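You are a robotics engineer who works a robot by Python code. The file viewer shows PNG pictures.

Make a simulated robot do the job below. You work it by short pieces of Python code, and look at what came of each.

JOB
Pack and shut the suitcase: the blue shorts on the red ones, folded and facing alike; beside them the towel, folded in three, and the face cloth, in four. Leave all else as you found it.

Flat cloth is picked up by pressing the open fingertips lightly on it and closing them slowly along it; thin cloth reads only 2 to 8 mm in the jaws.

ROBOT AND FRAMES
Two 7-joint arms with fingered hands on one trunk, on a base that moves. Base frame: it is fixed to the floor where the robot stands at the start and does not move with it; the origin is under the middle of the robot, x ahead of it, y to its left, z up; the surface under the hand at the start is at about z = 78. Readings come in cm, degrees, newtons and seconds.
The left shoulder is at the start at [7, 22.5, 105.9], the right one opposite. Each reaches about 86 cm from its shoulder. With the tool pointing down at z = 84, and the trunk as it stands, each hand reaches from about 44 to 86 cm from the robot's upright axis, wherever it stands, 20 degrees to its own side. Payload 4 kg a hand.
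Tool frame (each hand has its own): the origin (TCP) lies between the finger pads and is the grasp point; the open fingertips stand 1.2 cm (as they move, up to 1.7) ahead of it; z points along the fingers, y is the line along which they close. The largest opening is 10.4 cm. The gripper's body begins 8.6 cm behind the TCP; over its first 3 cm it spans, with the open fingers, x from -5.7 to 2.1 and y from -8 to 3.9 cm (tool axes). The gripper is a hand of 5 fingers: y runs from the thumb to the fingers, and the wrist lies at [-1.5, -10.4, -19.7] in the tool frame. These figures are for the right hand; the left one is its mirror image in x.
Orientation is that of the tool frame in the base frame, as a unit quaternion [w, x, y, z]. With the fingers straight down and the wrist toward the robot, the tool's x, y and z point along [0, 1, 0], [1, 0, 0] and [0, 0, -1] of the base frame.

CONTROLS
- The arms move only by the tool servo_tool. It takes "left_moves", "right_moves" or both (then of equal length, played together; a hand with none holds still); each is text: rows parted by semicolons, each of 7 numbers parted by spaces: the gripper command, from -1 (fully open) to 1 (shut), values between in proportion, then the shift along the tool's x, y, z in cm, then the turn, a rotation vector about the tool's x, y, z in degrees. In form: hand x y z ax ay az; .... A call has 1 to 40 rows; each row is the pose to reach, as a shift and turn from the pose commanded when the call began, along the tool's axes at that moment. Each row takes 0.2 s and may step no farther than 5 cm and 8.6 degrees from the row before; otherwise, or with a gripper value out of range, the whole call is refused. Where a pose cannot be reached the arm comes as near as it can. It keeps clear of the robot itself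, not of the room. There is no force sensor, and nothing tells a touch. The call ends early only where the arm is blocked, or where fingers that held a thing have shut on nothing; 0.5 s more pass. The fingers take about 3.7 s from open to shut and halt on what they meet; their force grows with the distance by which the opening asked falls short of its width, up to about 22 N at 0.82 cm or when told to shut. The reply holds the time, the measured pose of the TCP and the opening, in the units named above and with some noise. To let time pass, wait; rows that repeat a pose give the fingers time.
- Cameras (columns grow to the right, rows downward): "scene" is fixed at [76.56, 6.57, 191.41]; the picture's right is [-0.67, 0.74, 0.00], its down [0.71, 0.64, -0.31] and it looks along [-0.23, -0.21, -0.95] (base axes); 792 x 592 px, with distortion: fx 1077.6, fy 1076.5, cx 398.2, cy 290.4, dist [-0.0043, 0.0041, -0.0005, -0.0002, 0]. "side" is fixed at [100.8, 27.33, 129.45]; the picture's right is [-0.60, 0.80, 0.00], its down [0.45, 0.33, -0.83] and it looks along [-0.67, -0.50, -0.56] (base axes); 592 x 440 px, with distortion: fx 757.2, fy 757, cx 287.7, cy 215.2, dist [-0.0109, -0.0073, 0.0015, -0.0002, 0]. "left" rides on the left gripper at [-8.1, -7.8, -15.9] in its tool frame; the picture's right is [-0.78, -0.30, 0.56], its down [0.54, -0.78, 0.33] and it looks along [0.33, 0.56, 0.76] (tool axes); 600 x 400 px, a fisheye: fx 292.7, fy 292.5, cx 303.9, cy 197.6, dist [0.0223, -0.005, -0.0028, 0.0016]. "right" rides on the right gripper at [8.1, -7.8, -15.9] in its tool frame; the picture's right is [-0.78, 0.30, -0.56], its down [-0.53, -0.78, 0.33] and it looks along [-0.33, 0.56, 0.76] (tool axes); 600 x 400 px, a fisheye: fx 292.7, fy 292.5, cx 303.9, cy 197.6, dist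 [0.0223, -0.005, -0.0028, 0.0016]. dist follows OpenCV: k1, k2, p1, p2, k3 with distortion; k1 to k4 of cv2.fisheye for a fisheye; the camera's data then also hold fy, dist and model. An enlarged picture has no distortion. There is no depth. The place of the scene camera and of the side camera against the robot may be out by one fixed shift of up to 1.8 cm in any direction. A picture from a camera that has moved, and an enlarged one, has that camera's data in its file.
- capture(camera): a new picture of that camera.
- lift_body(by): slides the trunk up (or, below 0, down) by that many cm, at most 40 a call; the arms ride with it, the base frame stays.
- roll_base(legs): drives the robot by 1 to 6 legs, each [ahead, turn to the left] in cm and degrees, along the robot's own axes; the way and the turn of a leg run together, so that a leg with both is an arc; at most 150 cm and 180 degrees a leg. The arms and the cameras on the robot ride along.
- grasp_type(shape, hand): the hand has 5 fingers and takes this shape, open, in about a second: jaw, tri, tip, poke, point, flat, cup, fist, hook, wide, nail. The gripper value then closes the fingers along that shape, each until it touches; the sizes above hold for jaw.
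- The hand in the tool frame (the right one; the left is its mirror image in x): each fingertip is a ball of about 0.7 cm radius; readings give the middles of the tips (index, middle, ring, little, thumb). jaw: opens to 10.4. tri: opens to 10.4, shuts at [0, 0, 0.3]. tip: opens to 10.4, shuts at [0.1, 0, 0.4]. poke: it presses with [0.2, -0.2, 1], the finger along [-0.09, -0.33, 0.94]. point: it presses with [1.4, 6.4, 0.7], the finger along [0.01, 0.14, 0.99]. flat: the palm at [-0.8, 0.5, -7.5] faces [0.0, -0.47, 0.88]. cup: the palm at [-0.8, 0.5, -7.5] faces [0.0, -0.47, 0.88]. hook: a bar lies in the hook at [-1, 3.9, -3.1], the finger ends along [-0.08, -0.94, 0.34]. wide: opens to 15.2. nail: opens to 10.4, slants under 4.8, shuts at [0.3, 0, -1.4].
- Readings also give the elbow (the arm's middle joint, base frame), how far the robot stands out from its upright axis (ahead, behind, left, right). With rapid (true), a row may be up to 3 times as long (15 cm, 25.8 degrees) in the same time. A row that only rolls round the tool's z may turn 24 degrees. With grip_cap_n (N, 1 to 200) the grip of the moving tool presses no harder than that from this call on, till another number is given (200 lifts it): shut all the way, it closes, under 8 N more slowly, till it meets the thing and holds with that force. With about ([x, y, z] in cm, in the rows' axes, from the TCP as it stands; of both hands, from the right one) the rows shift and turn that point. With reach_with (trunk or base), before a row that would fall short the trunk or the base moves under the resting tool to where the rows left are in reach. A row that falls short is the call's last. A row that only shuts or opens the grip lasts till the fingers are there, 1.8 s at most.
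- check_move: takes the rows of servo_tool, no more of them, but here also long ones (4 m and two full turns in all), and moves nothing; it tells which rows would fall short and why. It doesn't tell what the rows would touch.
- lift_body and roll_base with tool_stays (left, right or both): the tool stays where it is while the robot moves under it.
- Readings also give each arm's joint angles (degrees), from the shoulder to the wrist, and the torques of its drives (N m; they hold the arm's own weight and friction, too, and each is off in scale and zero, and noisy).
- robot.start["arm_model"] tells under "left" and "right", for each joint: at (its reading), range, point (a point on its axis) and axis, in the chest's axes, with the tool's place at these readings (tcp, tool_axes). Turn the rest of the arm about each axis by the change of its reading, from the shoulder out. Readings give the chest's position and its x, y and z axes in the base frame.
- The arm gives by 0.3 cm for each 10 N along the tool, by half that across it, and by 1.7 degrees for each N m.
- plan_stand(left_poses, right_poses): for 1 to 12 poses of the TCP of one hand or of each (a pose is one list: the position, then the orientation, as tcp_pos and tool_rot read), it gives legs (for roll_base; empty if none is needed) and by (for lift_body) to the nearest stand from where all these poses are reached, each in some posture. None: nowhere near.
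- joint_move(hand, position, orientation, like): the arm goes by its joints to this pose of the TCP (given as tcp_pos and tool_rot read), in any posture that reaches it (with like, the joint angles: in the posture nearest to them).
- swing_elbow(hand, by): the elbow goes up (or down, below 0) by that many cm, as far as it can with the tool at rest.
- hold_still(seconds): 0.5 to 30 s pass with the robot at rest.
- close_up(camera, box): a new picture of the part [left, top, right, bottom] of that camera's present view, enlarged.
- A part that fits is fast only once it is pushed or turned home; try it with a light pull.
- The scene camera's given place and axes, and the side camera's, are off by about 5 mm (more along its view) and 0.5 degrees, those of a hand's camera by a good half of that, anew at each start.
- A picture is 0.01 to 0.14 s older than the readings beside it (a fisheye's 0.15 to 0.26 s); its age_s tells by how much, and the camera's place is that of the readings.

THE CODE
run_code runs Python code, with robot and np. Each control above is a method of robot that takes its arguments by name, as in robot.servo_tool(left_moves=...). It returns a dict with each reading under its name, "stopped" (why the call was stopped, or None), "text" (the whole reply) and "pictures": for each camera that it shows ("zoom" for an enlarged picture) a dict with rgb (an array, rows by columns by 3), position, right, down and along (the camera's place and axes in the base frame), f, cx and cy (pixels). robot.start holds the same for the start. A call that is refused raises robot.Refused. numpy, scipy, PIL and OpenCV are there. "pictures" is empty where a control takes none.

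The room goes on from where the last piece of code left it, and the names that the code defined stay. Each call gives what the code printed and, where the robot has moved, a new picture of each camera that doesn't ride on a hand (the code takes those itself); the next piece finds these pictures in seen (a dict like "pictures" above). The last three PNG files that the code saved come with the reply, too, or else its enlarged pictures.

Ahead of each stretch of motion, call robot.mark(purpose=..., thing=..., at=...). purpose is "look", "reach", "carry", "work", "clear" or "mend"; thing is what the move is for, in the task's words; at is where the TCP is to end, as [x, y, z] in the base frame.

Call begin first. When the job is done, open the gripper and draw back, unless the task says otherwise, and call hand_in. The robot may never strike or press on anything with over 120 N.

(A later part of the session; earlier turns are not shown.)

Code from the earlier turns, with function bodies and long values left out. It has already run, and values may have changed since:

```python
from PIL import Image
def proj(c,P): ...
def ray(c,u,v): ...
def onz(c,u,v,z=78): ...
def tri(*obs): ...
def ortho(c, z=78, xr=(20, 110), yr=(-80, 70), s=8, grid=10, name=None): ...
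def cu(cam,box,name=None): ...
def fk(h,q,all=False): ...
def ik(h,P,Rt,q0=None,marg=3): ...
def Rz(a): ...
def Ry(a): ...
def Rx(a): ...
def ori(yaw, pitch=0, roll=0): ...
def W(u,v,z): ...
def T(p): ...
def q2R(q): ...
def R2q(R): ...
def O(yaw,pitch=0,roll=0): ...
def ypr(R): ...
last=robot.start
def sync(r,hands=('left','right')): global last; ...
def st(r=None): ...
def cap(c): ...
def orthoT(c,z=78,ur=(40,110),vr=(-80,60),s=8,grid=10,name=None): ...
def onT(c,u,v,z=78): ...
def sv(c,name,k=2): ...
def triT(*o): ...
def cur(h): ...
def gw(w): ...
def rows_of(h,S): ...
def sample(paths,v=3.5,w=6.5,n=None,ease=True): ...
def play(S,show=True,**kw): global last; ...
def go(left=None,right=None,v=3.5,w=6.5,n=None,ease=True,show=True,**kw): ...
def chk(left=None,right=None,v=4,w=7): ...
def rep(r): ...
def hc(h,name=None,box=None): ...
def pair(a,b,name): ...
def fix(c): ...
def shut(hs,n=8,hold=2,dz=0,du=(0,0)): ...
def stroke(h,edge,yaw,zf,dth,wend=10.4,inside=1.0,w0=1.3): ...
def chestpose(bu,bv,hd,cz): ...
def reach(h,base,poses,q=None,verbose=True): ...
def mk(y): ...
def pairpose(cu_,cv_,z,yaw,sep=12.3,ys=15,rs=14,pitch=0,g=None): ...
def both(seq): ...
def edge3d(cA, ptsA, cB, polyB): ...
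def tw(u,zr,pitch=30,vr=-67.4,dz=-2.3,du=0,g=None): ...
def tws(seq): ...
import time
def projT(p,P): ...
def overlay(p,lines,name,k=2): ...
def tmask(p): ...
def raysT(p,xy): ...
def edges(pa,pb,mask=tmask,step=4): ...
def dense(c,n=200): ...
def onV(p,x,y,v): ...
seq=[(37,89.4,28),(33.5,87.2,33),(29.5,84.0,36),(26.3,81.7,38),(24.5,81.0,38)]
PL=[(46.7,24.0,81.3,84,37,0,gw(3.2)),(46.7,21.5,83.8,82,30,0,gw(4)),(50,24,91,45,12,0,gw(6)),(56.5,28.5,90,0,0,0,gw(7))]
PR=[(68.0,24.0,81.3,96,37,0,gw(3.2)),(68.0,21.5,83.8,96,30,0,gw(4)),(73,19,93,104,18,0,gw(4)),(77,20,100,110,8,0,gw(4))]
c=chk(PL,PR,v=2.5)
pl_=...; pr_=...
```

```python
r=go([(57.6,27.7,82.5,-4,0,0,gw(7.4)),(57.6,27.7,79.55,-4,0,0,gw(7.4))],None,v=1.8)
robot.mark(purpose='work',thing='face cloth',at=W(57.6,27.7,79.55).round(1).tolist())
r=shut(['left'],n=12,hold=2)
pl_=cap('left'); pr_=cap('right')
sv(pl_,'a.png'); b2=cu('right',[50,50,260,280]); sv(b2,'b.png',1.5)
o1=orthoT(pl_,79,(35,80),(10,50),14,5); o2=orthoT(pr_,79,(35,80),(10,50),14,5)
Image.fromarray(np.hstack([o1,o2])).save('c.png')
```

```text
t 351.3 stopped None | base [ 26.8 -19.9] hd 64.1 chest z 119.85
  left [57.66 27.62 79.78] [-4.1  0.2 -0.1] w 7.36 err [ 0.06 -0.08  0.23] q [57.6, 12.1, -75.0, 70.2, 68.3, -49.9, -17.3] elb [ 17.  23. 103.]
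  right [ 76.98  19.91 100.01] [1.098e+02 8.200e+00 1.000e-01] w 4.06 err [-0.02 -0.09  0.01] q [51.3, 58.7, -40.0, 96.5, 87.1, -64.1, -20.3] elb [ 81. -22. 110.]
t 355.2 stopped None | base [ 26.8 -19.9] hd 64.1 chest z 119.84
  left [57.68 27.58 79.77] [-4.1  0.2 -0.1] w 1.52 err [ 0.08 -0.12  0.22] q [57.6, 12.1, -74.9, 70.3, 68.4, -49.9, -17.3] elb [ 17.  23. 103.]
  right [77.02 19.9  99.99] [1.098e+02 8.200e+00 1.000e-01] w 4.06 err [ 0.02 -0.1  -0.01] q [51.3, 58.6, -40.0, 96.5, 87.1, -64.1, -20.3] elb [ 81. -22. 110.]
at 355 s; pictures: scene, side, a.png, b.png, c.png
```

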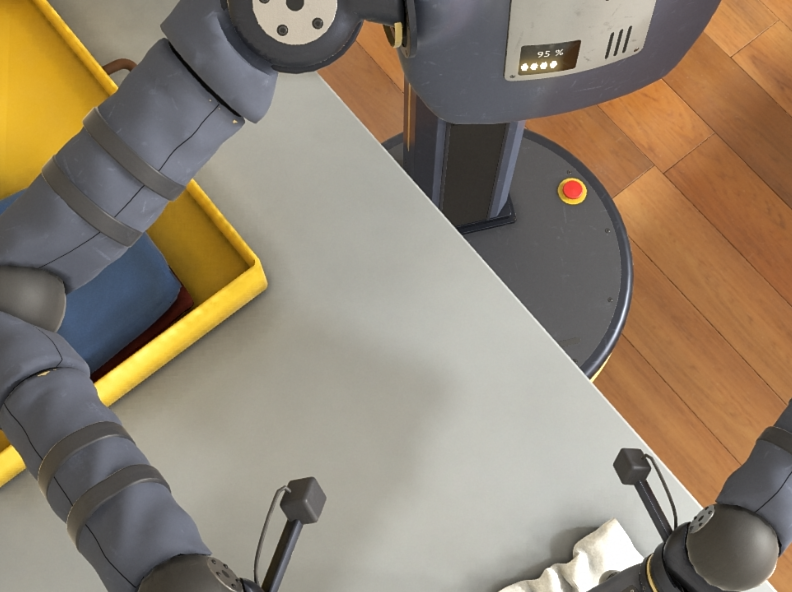

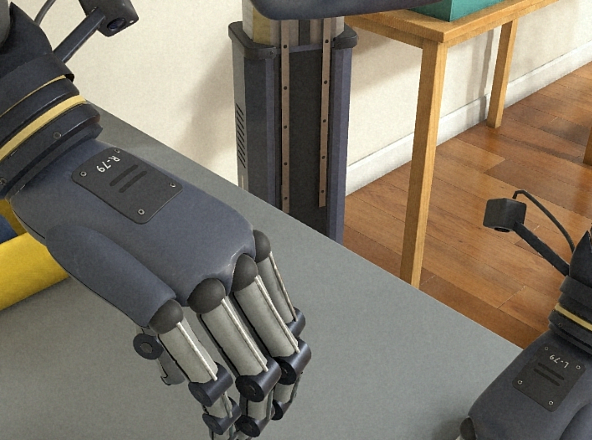

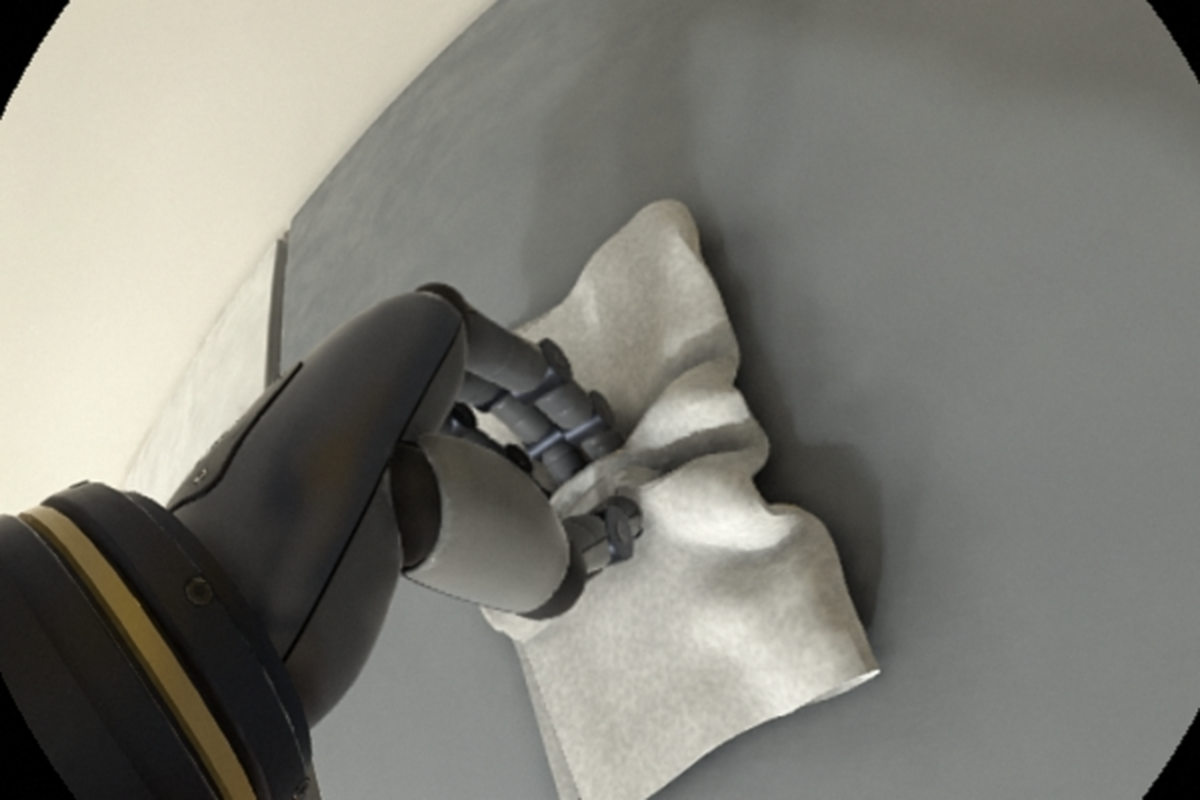

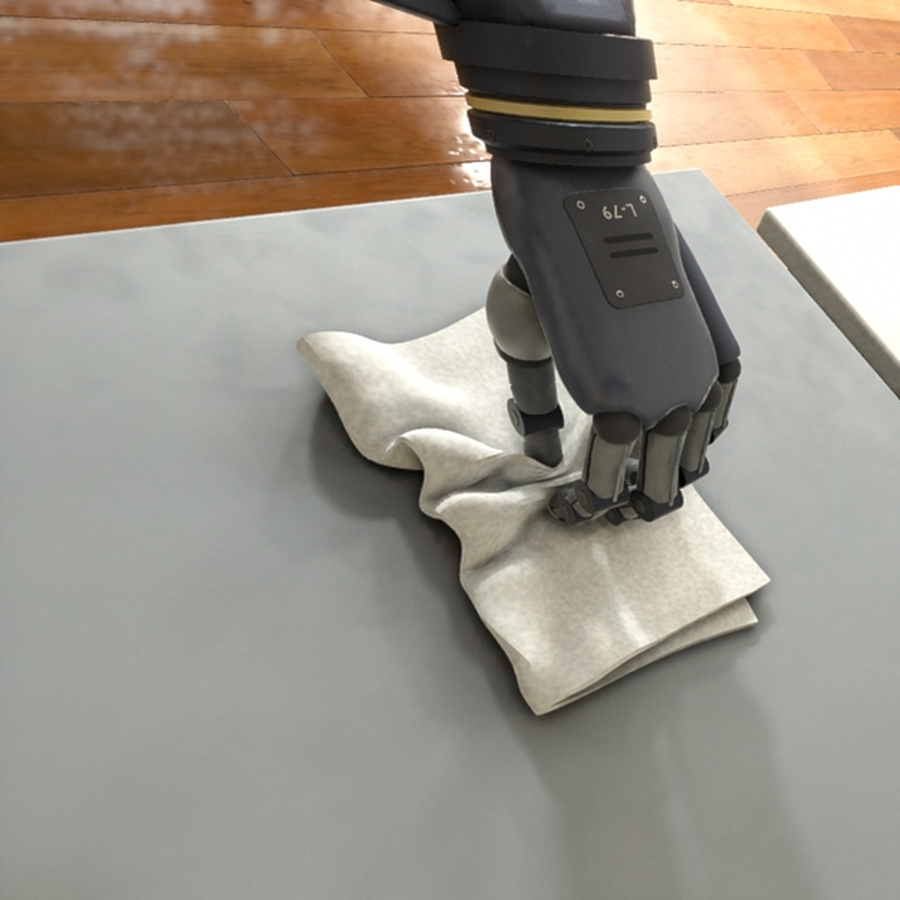

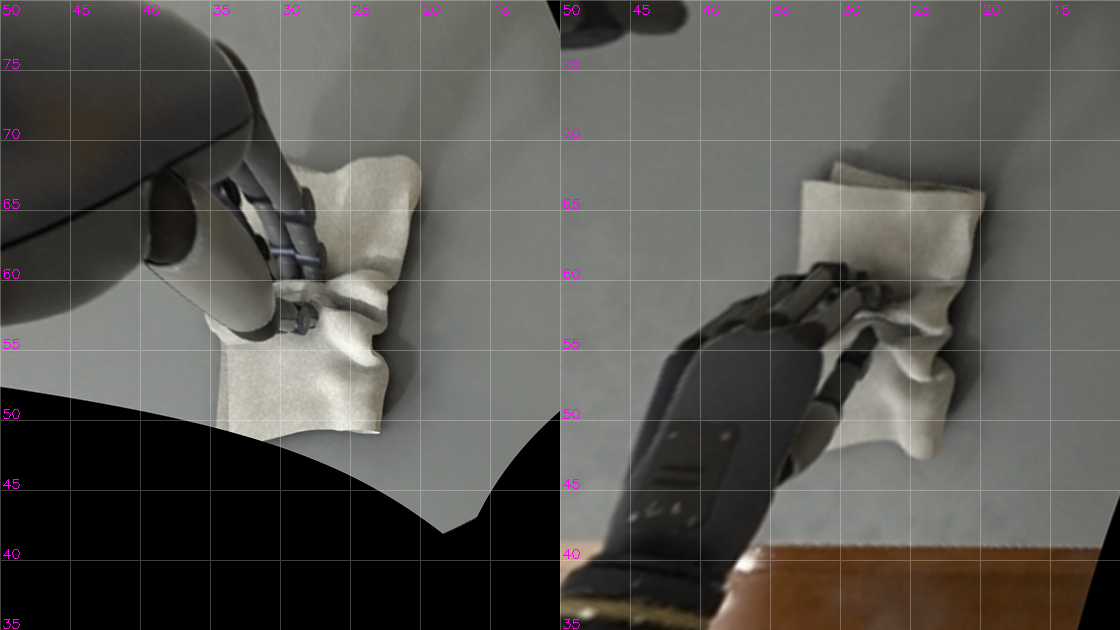

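```python
robot.mark(purpose='work',thing='face cloth',at=W(57.6,27,94).round(1).tolist())
r=go([(57.6,27.7,84,-4,0,0),(57.8,27.0,94,-4,10,0)],None,v=2.0)
time.sleep(0.5)
pl_=cap('left'); pr_=cap('right')
a2=cu('left',[260,170,480,390]); sv(a2,'a.png',1.5); b2=cu('right',[50,0,260,210]); sv(b2,'b.png',1.5)
```

```text
t 357.6 stopped None | base [ 26.8 -19.9] hd 64.1 chest z 119.78
  left [57.87 26.97 94.06] [-4.2 10.  -0.2] w 1.1 err [ 0.07 -0.03  0.06] q [64.2, 19.4, -67.9, 87.9, 71.3, -54.3, -8.5] elb [ 14.  26. 107.]
  right [77.02 19.94 99.97] [1.098e+02 8.200e+00 1.000e-01] w 4.06 err [ 0.02 -0.06 -0.03] q [51.4, 58.6, -40.0, 96.5, 87.1, -64.2, -20.2] elb [ 81. -22. 110.]
at 359 s; pictures: scene, side, a.png, b.png
```

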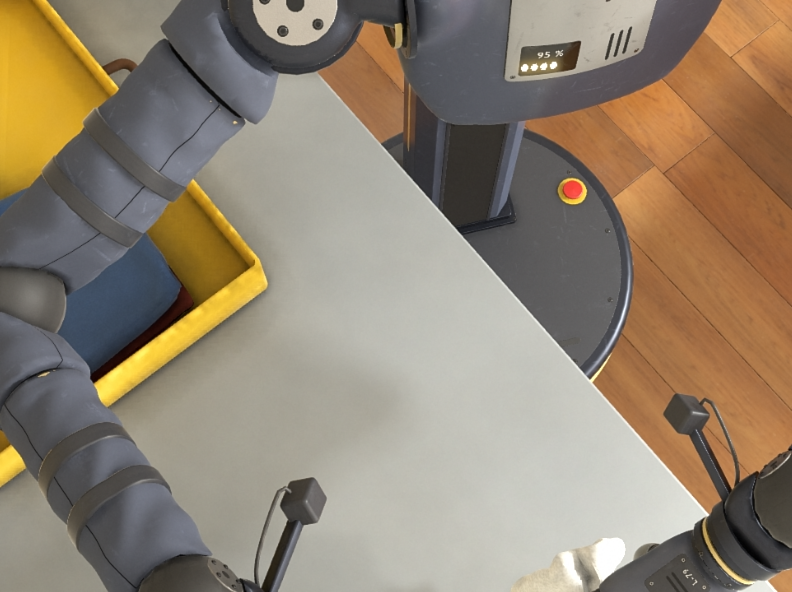

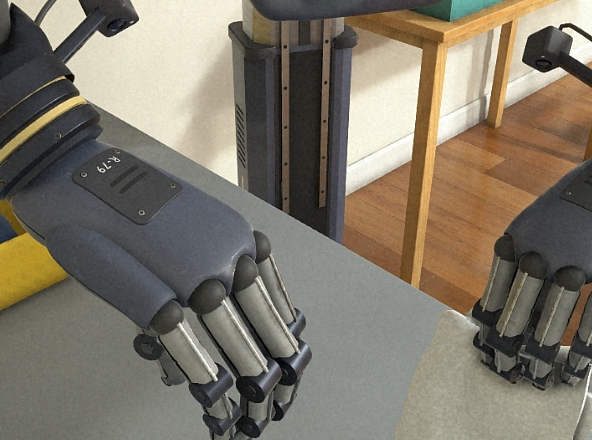

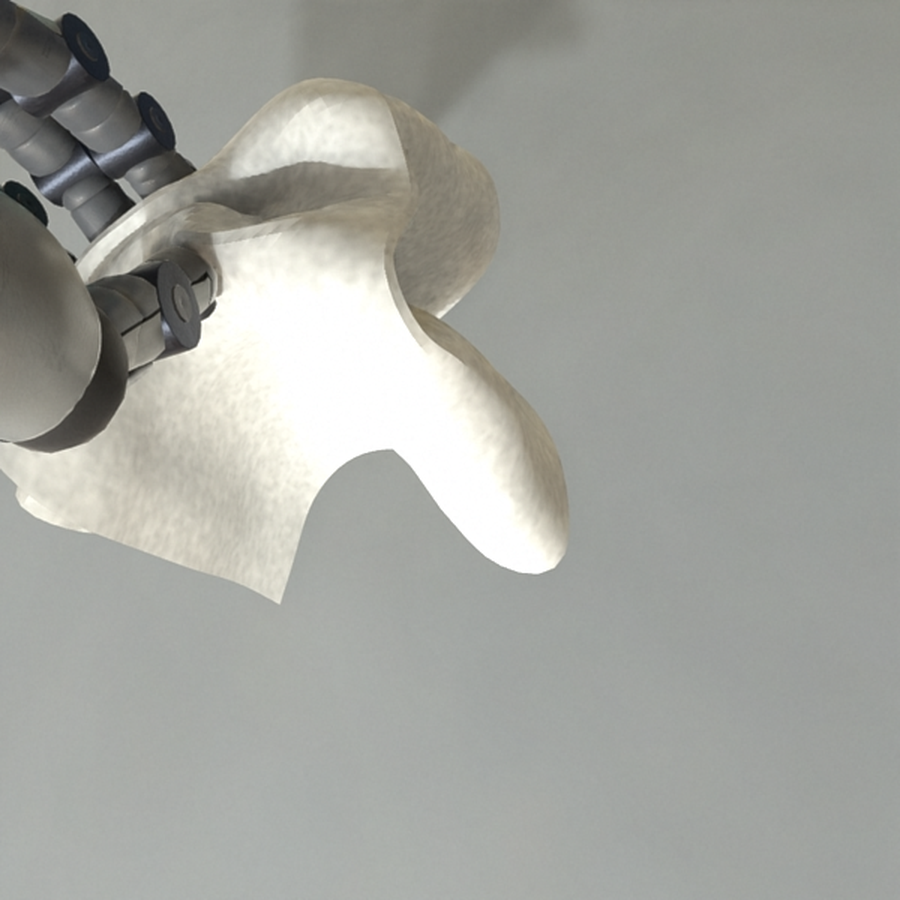

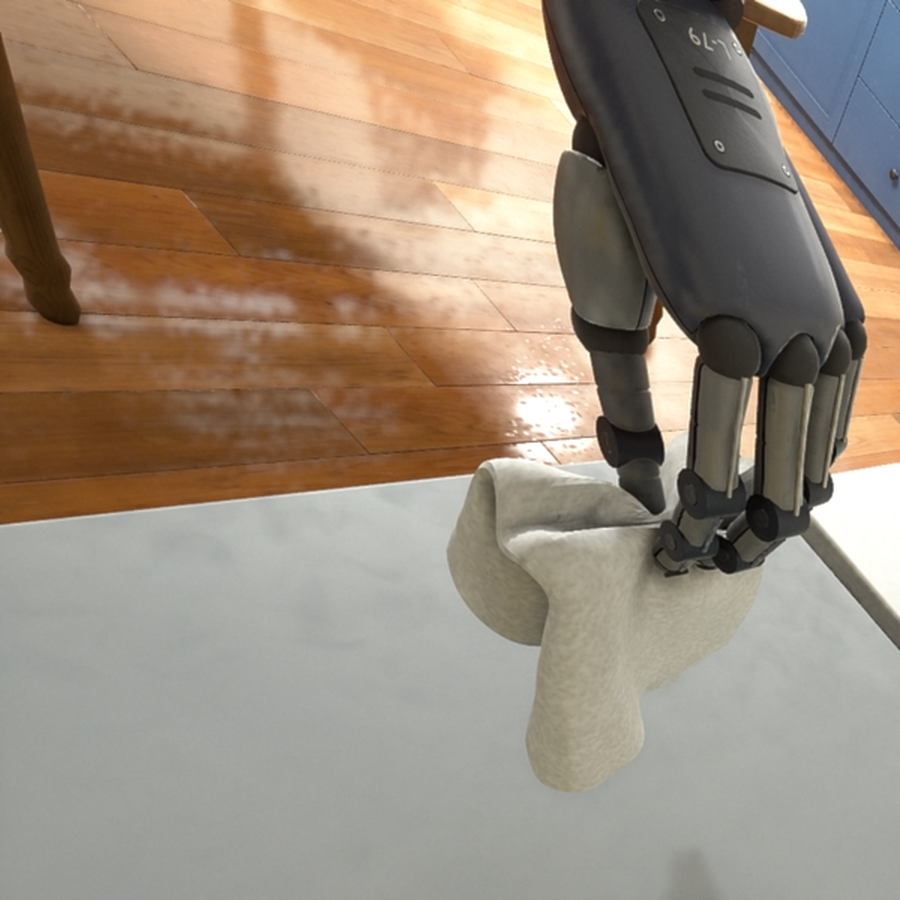

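```python
base=(26.8,-19.9,-26,119.8)
reach('left',base,[(75,-50,100,-94,25,0),(69,-66,92,-90,35,0),(69,-58,85,-90,38,0),(69,-51,82,-90,35,0)])
PL=[(58.5,26.5,101,-2,25,0)]; PR=[(73.5,5,103,100,8,0)]
c=chk(PL,PR)
if 'every row' in c['text']:
    robot.mark(purpose='carry',thing='face cloth',at=W(69,-52,82).round(1).tolist())
    r=go(PL,PR,v=3)
    r=robot.roll_base(legs=[[0,-88]]); sync(r); st(r); print(r['stopped'])
    pl_=cap('left'); pr_=cap('right')
    sv(pl_,'a.png'); sv(pr_,'b.png')
```

```text
[ 75. -50. 100. -94.  25.   0.] e 0.0 [ 60.  26. -60.  95.  77. -45. -14.] elb [ 73.  -3. 106.]
   [ 69. -66.  92. -90.  35.   0.] e 0.0 [ 52.   1. -65.  71.  58. -25. -12.] elb [ 66. -15. 100.]
   [ 69. -58.  85. -90.  38.   0.] e 0.0 [ 45.  15. -71.  81.  66. -12. -20.] elb [67. -7. 97.]
   [ 69. -51.  82. -90.  35.   0.] e 0.0 [ 41.  25. -72.  90.  66. -12. -20.] elb [67. -1. 97.]
4 rows: every row is in reach
left fingertips at the last pose, as now bent (base frame): [[63.4, 16.4, 101.3], [63.6, 18.1, 101.3], [63.3, 19.9, 101.4], [63.0, 21.5, 102.5], [61.3, 17.3, 100.7]]
right fingertips at the last pose, as now bent (base frame): [[72.8, -3.6, 103.0], [74.5, -3.5, 103.0], [76.1, -3.4, 103.3], [77.7, -3.4, 104.6], [73.5, -9.0, 102.3]]
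t 361.4 stopped None | base [ 26.8 -19.9] hd 64.1 chest z 119.7
  left [ 58.55  26.45 101.1 ] [-2.  25.  -0.3] w 1.08 err [ 0.05 -0.05  0.1 ] q [62.4, 24.0, -62.2, 96.9, 70.1, -45.3, -4.3] elb [ 11.  26. 106.]
  right [ 73.62   4.91 103.08] [100.   8.   0.] w 4.06 err [ 0.12 -0.09  0.08] q [35.2, 98.9, -36.5, 128.3, 98.2, -39.8, -4.5] elb [ 79. -39. 124.]
t 365.7 stopped None | base [ 26.8 -20.2] hd -22.5 chest z 119.7
  left [ 75.04 -49.04 101.07] [-88.5  25.1  -0.3] w 0.98 err [0. 0. 0.] q [62.3, 24.1, -62.2, 97.0, 69.9, -45.2, -4.2] elb [ 72.  -2. 106.]
  right [ 54.42 -65.28 103.05] [13.3  8.  -0.1] w 4.06 err [0. 0. 0.] q [35.1, 98.7, -36.4, 128.4, 97.9, -39.9, -4.2] elb [ 11. -73. 124.]
None
at 366 s; pictures: scene, side, a.png, b.png
```

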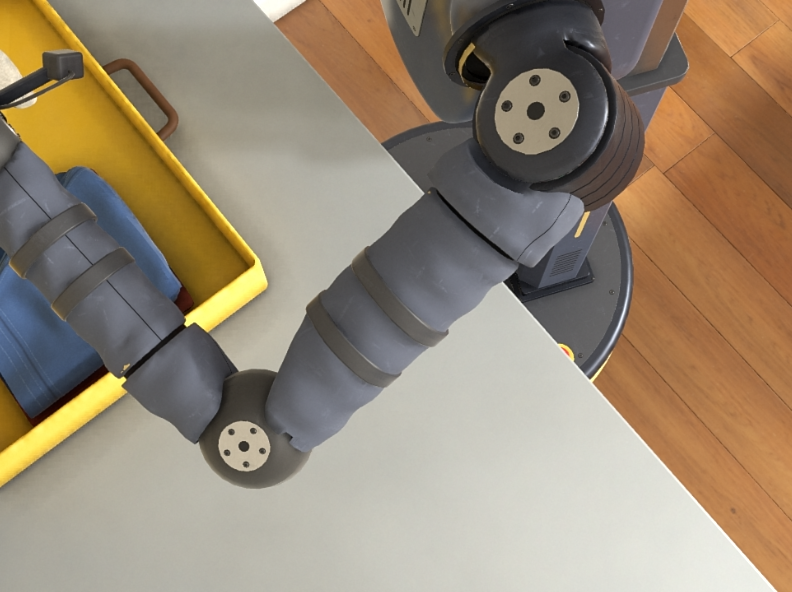

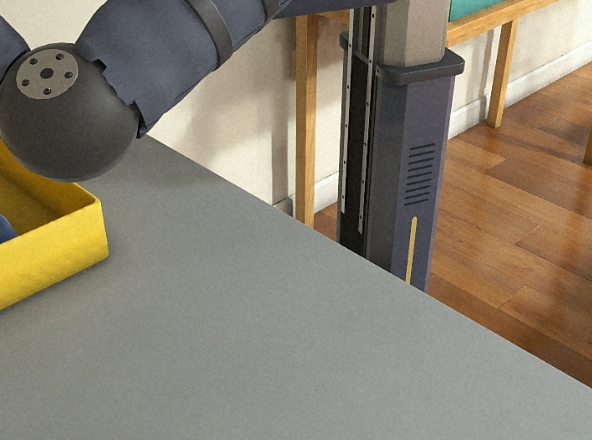

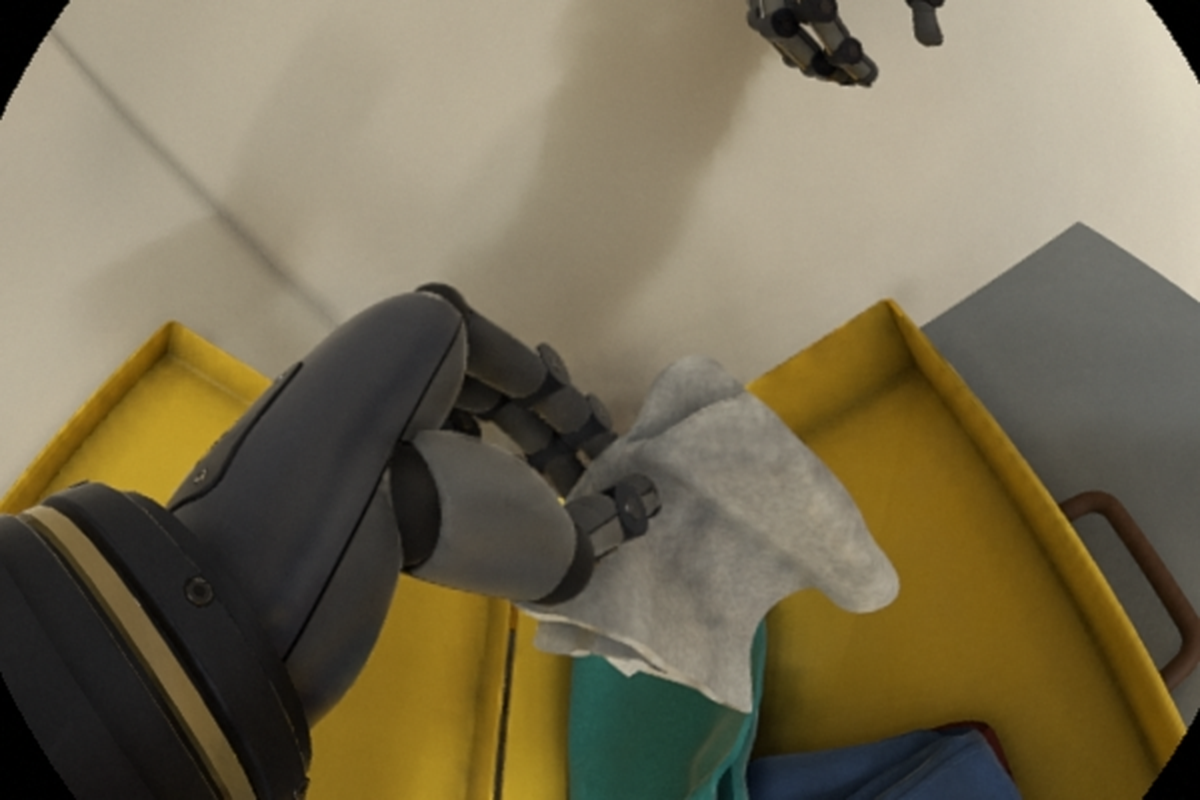

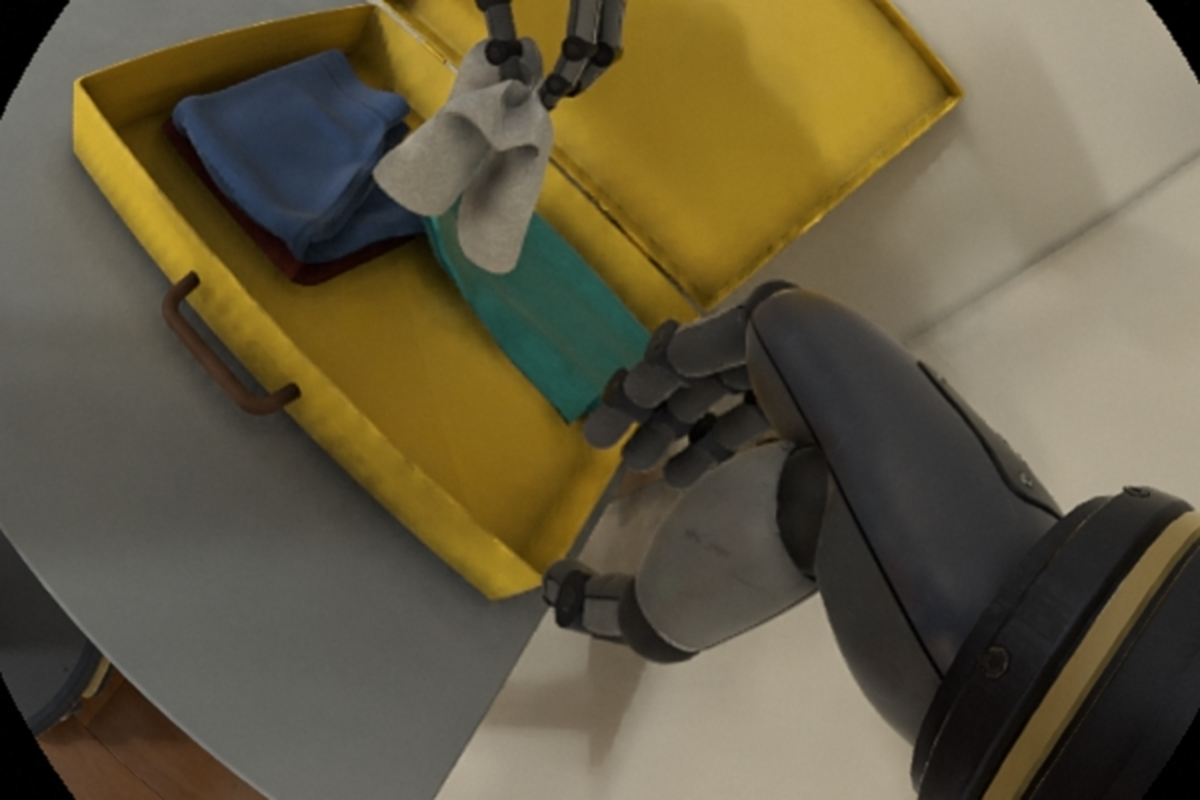

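```python
a2=cu('left',[240,160,470,380]); sv(a2,'a.png',1.7); b2=cu('right',[170,0,320,150]); sv(b2,'b.png',1.7)
s1=cu('scene',[0,20,110,130]); sv(s1,'c.png',1)
print(last['left_fingertips'])
```

```text
[[-0.41, 1.73, 0.57], [1.14, 1.1, 0.31], [2.76, 0.71, 0.03], [4.33, 1.05, -1.26], [-0.91, -0.44, -0.02]]
at 366 s; pictures: a.png, b.png, c.png
```

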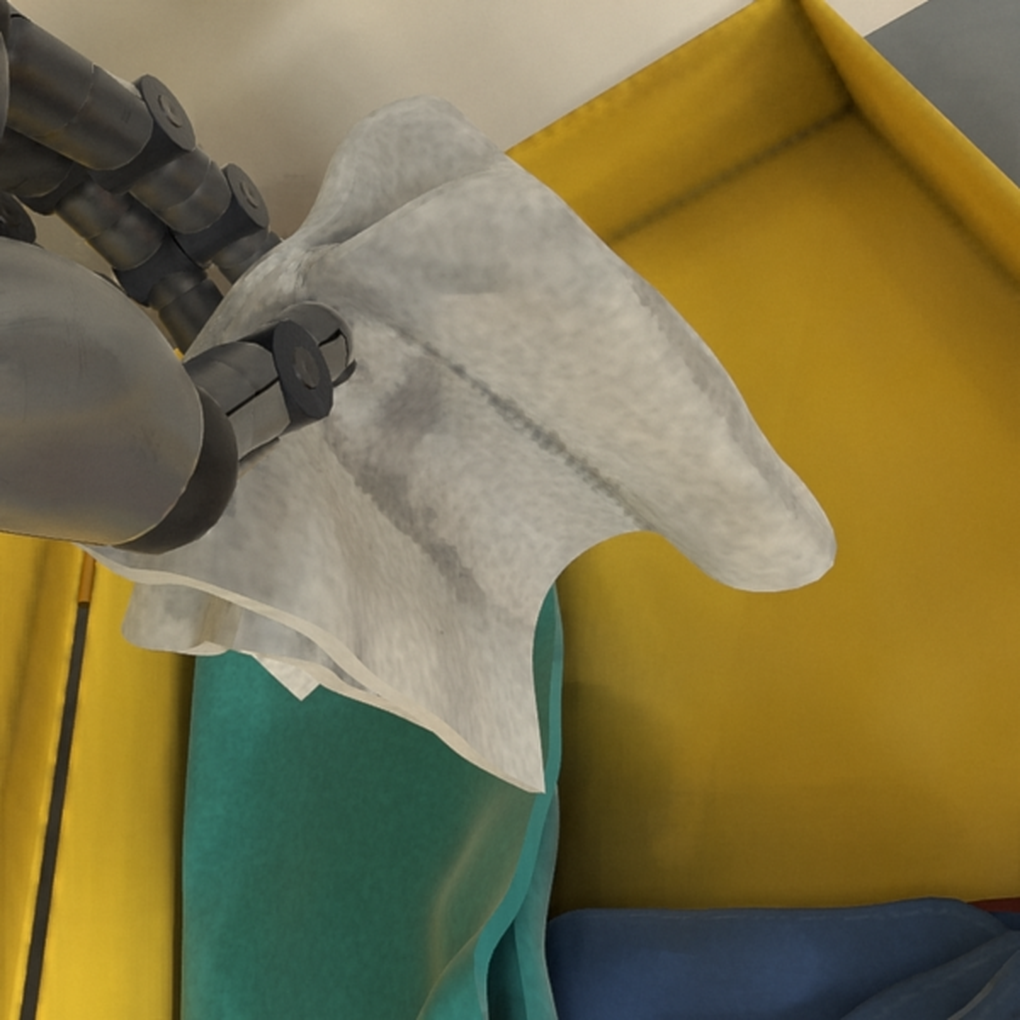

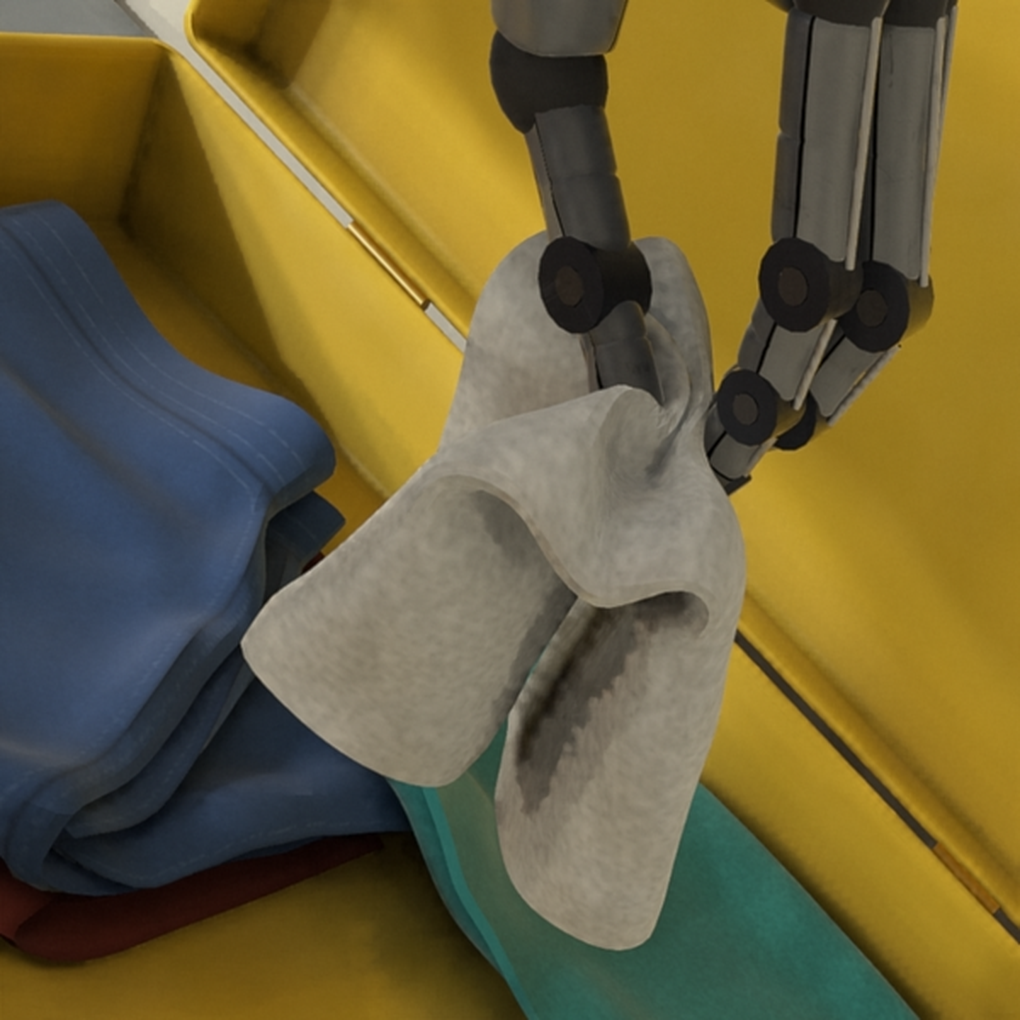

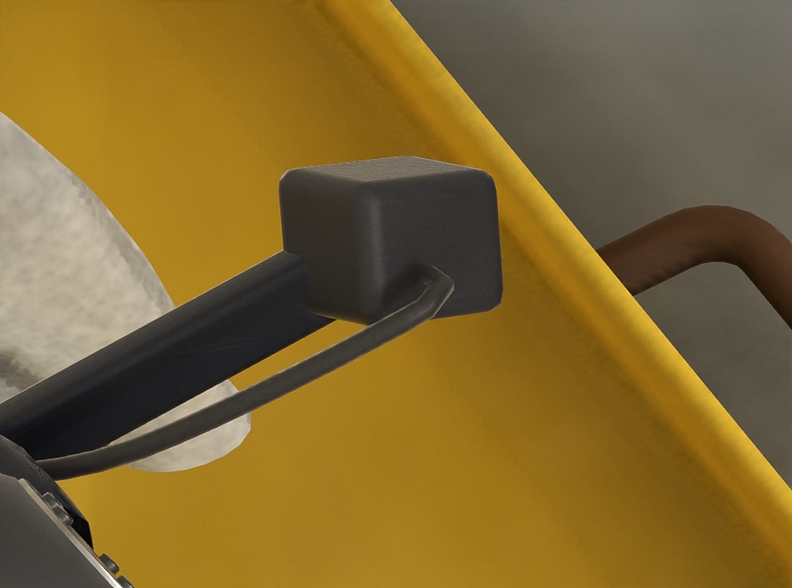

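```python
k=1.7
print('thumb fold corner',triT((a2,835/k,555/k),(b2,243/k,645/k)))
print('M gusset',triT((a2,510/k,165/k),(b2,600/k,603/k)),triT((a2,510/k,165/k),(b2,460/k,470/k)))
print('finger lobe',triT((a2,430/k,97/k),(b2,705/k,610/k)),triT((a2,430/k,97/k),(b2,735/k,560/k)))
A=T(a2['position']); print(A,T(b2['position']))
for nm,p,x,y in [('open corner',a2,545,792),('inner corner',a2,302,700),('arch',a2,630,530),('tubebottom',a2,760,590)]:
    d=raysT(p,[(x/k,y/k)])[0]; print(nm,[(A+d*(z-A[2])/d[2]).round(1).tolist() for z in (94,92,90)])
B=T(b2['position'])
for nm,x,y in [('finger corner',630,945),('thumb inner',450,785)]:
    d=raysT(b2,[(x/k,y/k)])[0]; print(nm,[(B+d*(z-B[2])/d[2]).round(1).tolist() for z in (96,94,92,90)])
```

```text
thumb fold corner (array([ 68.49, -45.94,  93.36]), array([0.18, 0.18]))
M gusset (array([ 69.73, -51.56, 100.03]), array([0.16, 0.16])) (array([ 68.77, -48.83, 101.34]), array([0.93, 0.93]))
finger lobe (array([ 70.43, -53.18, 101.3 ]), array([0.18, 0.18])) (array([ 70.58, -52.85, 101.97]), array([0.3, 0.3]))
[ 66.63714069 -35.438167   112.27      ] [ 42.89362473 -59.69877601 117.7       ]
open corner [[74.7, -43.7, 94.0], [75.6, -44.6, 92.0], [76.5, -45.5, 90.0]]
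inner corner [[79.9, -47.1, 94.0], [81.3, -48.3, 92.0], [82.8, -49.6, 90.0]]
arch [[71.7, -47.7, 94.0], [72.3, -49.0, 92.0], [72.9, -50.3, 90.0]]
tubebottom [[69.9, -45.6, 94.0], [70.3, -46.8, 92.0], [70.7, -47.9, 90.0]]
finger corner [[67.2, -56.5, 96.0], [69.5, -56.2, 94.0], [71.7, -55.9, 92.0], [73.9, -55.7, 90.0]]
thumb inner [[66.8, -51.7, 96.0], [69.0, -51.0, 94.0], [71.3, -50.2, 92.0], [73.5, -49.5, 90.0]]
at 366 s; pictures: none, as the robot has not moved
```

```python
PL=[(70,-62,98,-90,36,0),(69.3,-65,93,-90,40,0),(69.3,-62.8,88,-90,40,0),(69.3,-59,85.6,-90,39,0),(69.3,-55,84,-90,36,0),(69.3,-51.5,82.6,-90,33,0)]
c=chk(PL,None,v=2)
if 'every row' in c['text']:
    r=go(PL,None,v=1.8)
    time.sleep(0.3)
    pl_=cap('left'); pr_=cap('right')
    sv(pl_,'a.png'); b2=cu('right',[120,90,320,270]); sv(b2,'b.png',1.7)
```

```text
20 rows: every row is in reach
left fingertips at the last pose, as now bent (base frame): [[60.0, -63.0, 83.0], [61.6, -62.6, 82.9], [63.3, -62.4, 82.9], [64.9, -62.2, 84.1], [59.9, -60.9, 82.3]]
t 371.4 stopped None | base [ 26.8 -20.2] hd -22.4 chest z 119.65
  left [ 69.24 -51.49  82.54] [-90.1  32.9  -0.2] w 0.7 err [-0.06  0.01 -0.06] q [44.7, 20.5, -74.6, 86.6, 68.0, -15.8, -20.8] elb [66. -1. 98.]
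  right [ 54.45 -65.27 103.04] [13.4  8.  -0. ] w 4.06 err [ 0.03  0.01 -0.01] q [35.2, 98.7, -36.4, 128.4, 98.0, -40.0, -4.2] elb [ 11. -73. 124.]
at 372 s; pictures: scene, side, a.png, b.png
```

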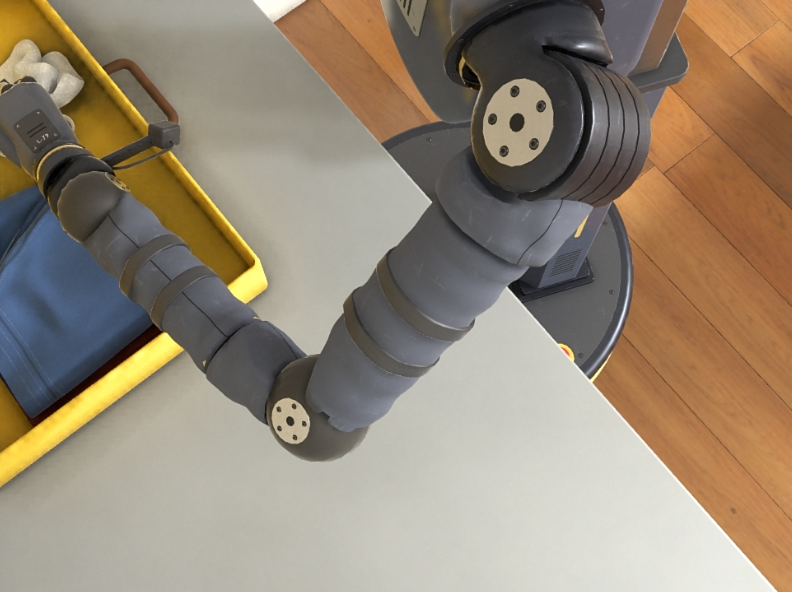

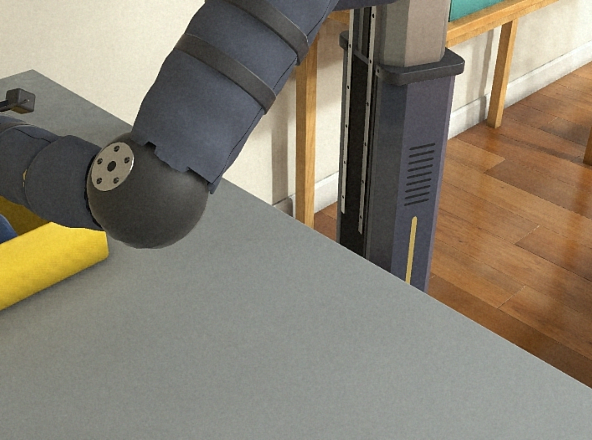

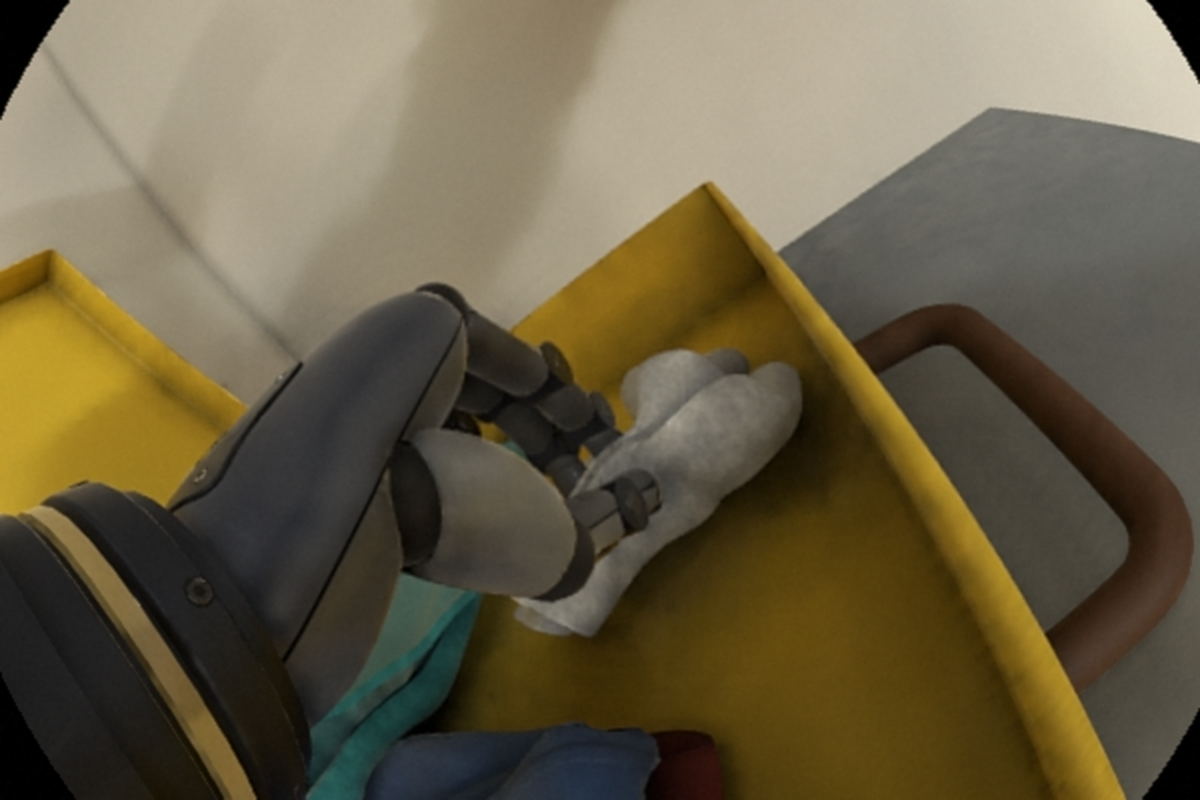

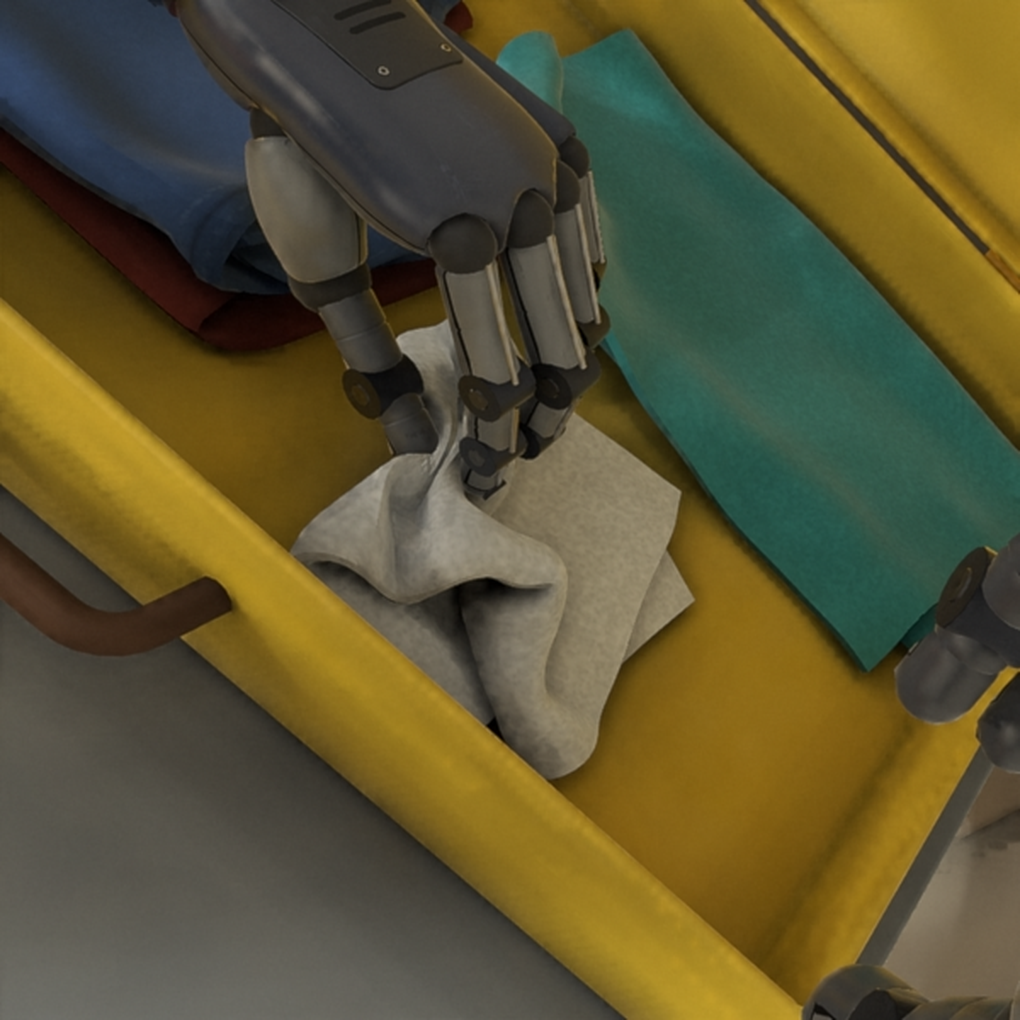

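```python
robot.mark(purpose='clear',thing='face cloth',at=W(69.3,-49,92).round(1).tolist())
PL=[(69.3,-51.0,82.6,-90,32,0,gw(4.0)),(69.3,-48.5,85.5,-90,27,0,gw(5)),(69.3,-50,93,-90,10,0,gw(5))]
r=go(PL,None,v=1.8)
time.sleep(0.5)
pl_=cap('left'); pr_=cap('right')
a2=cu('left',[270,160,490,380]); sv(a2,'a.png',1.7); b2=cu('right',[140,120,290,270]); sv(b2,'b.png',1.7)
s1=cu('scene',[0,10,120,130]); sv(s1,'c.png',1.3)
```

```text
t 375.8 stopped None | base [ 26.8 -20.2] hd -22.4 chest z 119.66
  left [ 69.32 -50.    92.92] [-90.1   9.7   0. ] w 4.84 err [ 0.02  0.   -0.08] q [59.8, 15.8, -68.1, 95.6, 59.0, -57.3, 3.4] elb [ 71.  -6. 104.]
  right [ 54.4  -65.33 103.02] [13.4  8.  -0. ] w 4.06 err [-0.02 -0.05 -0.03] q [35.2, 98.9, -36.5, 128.4, 98.2, -39.8, -4.5] elb [ 11. -73. 124.]
at 376 s; pictures: scene, side, a.png, b.png, c.png
```

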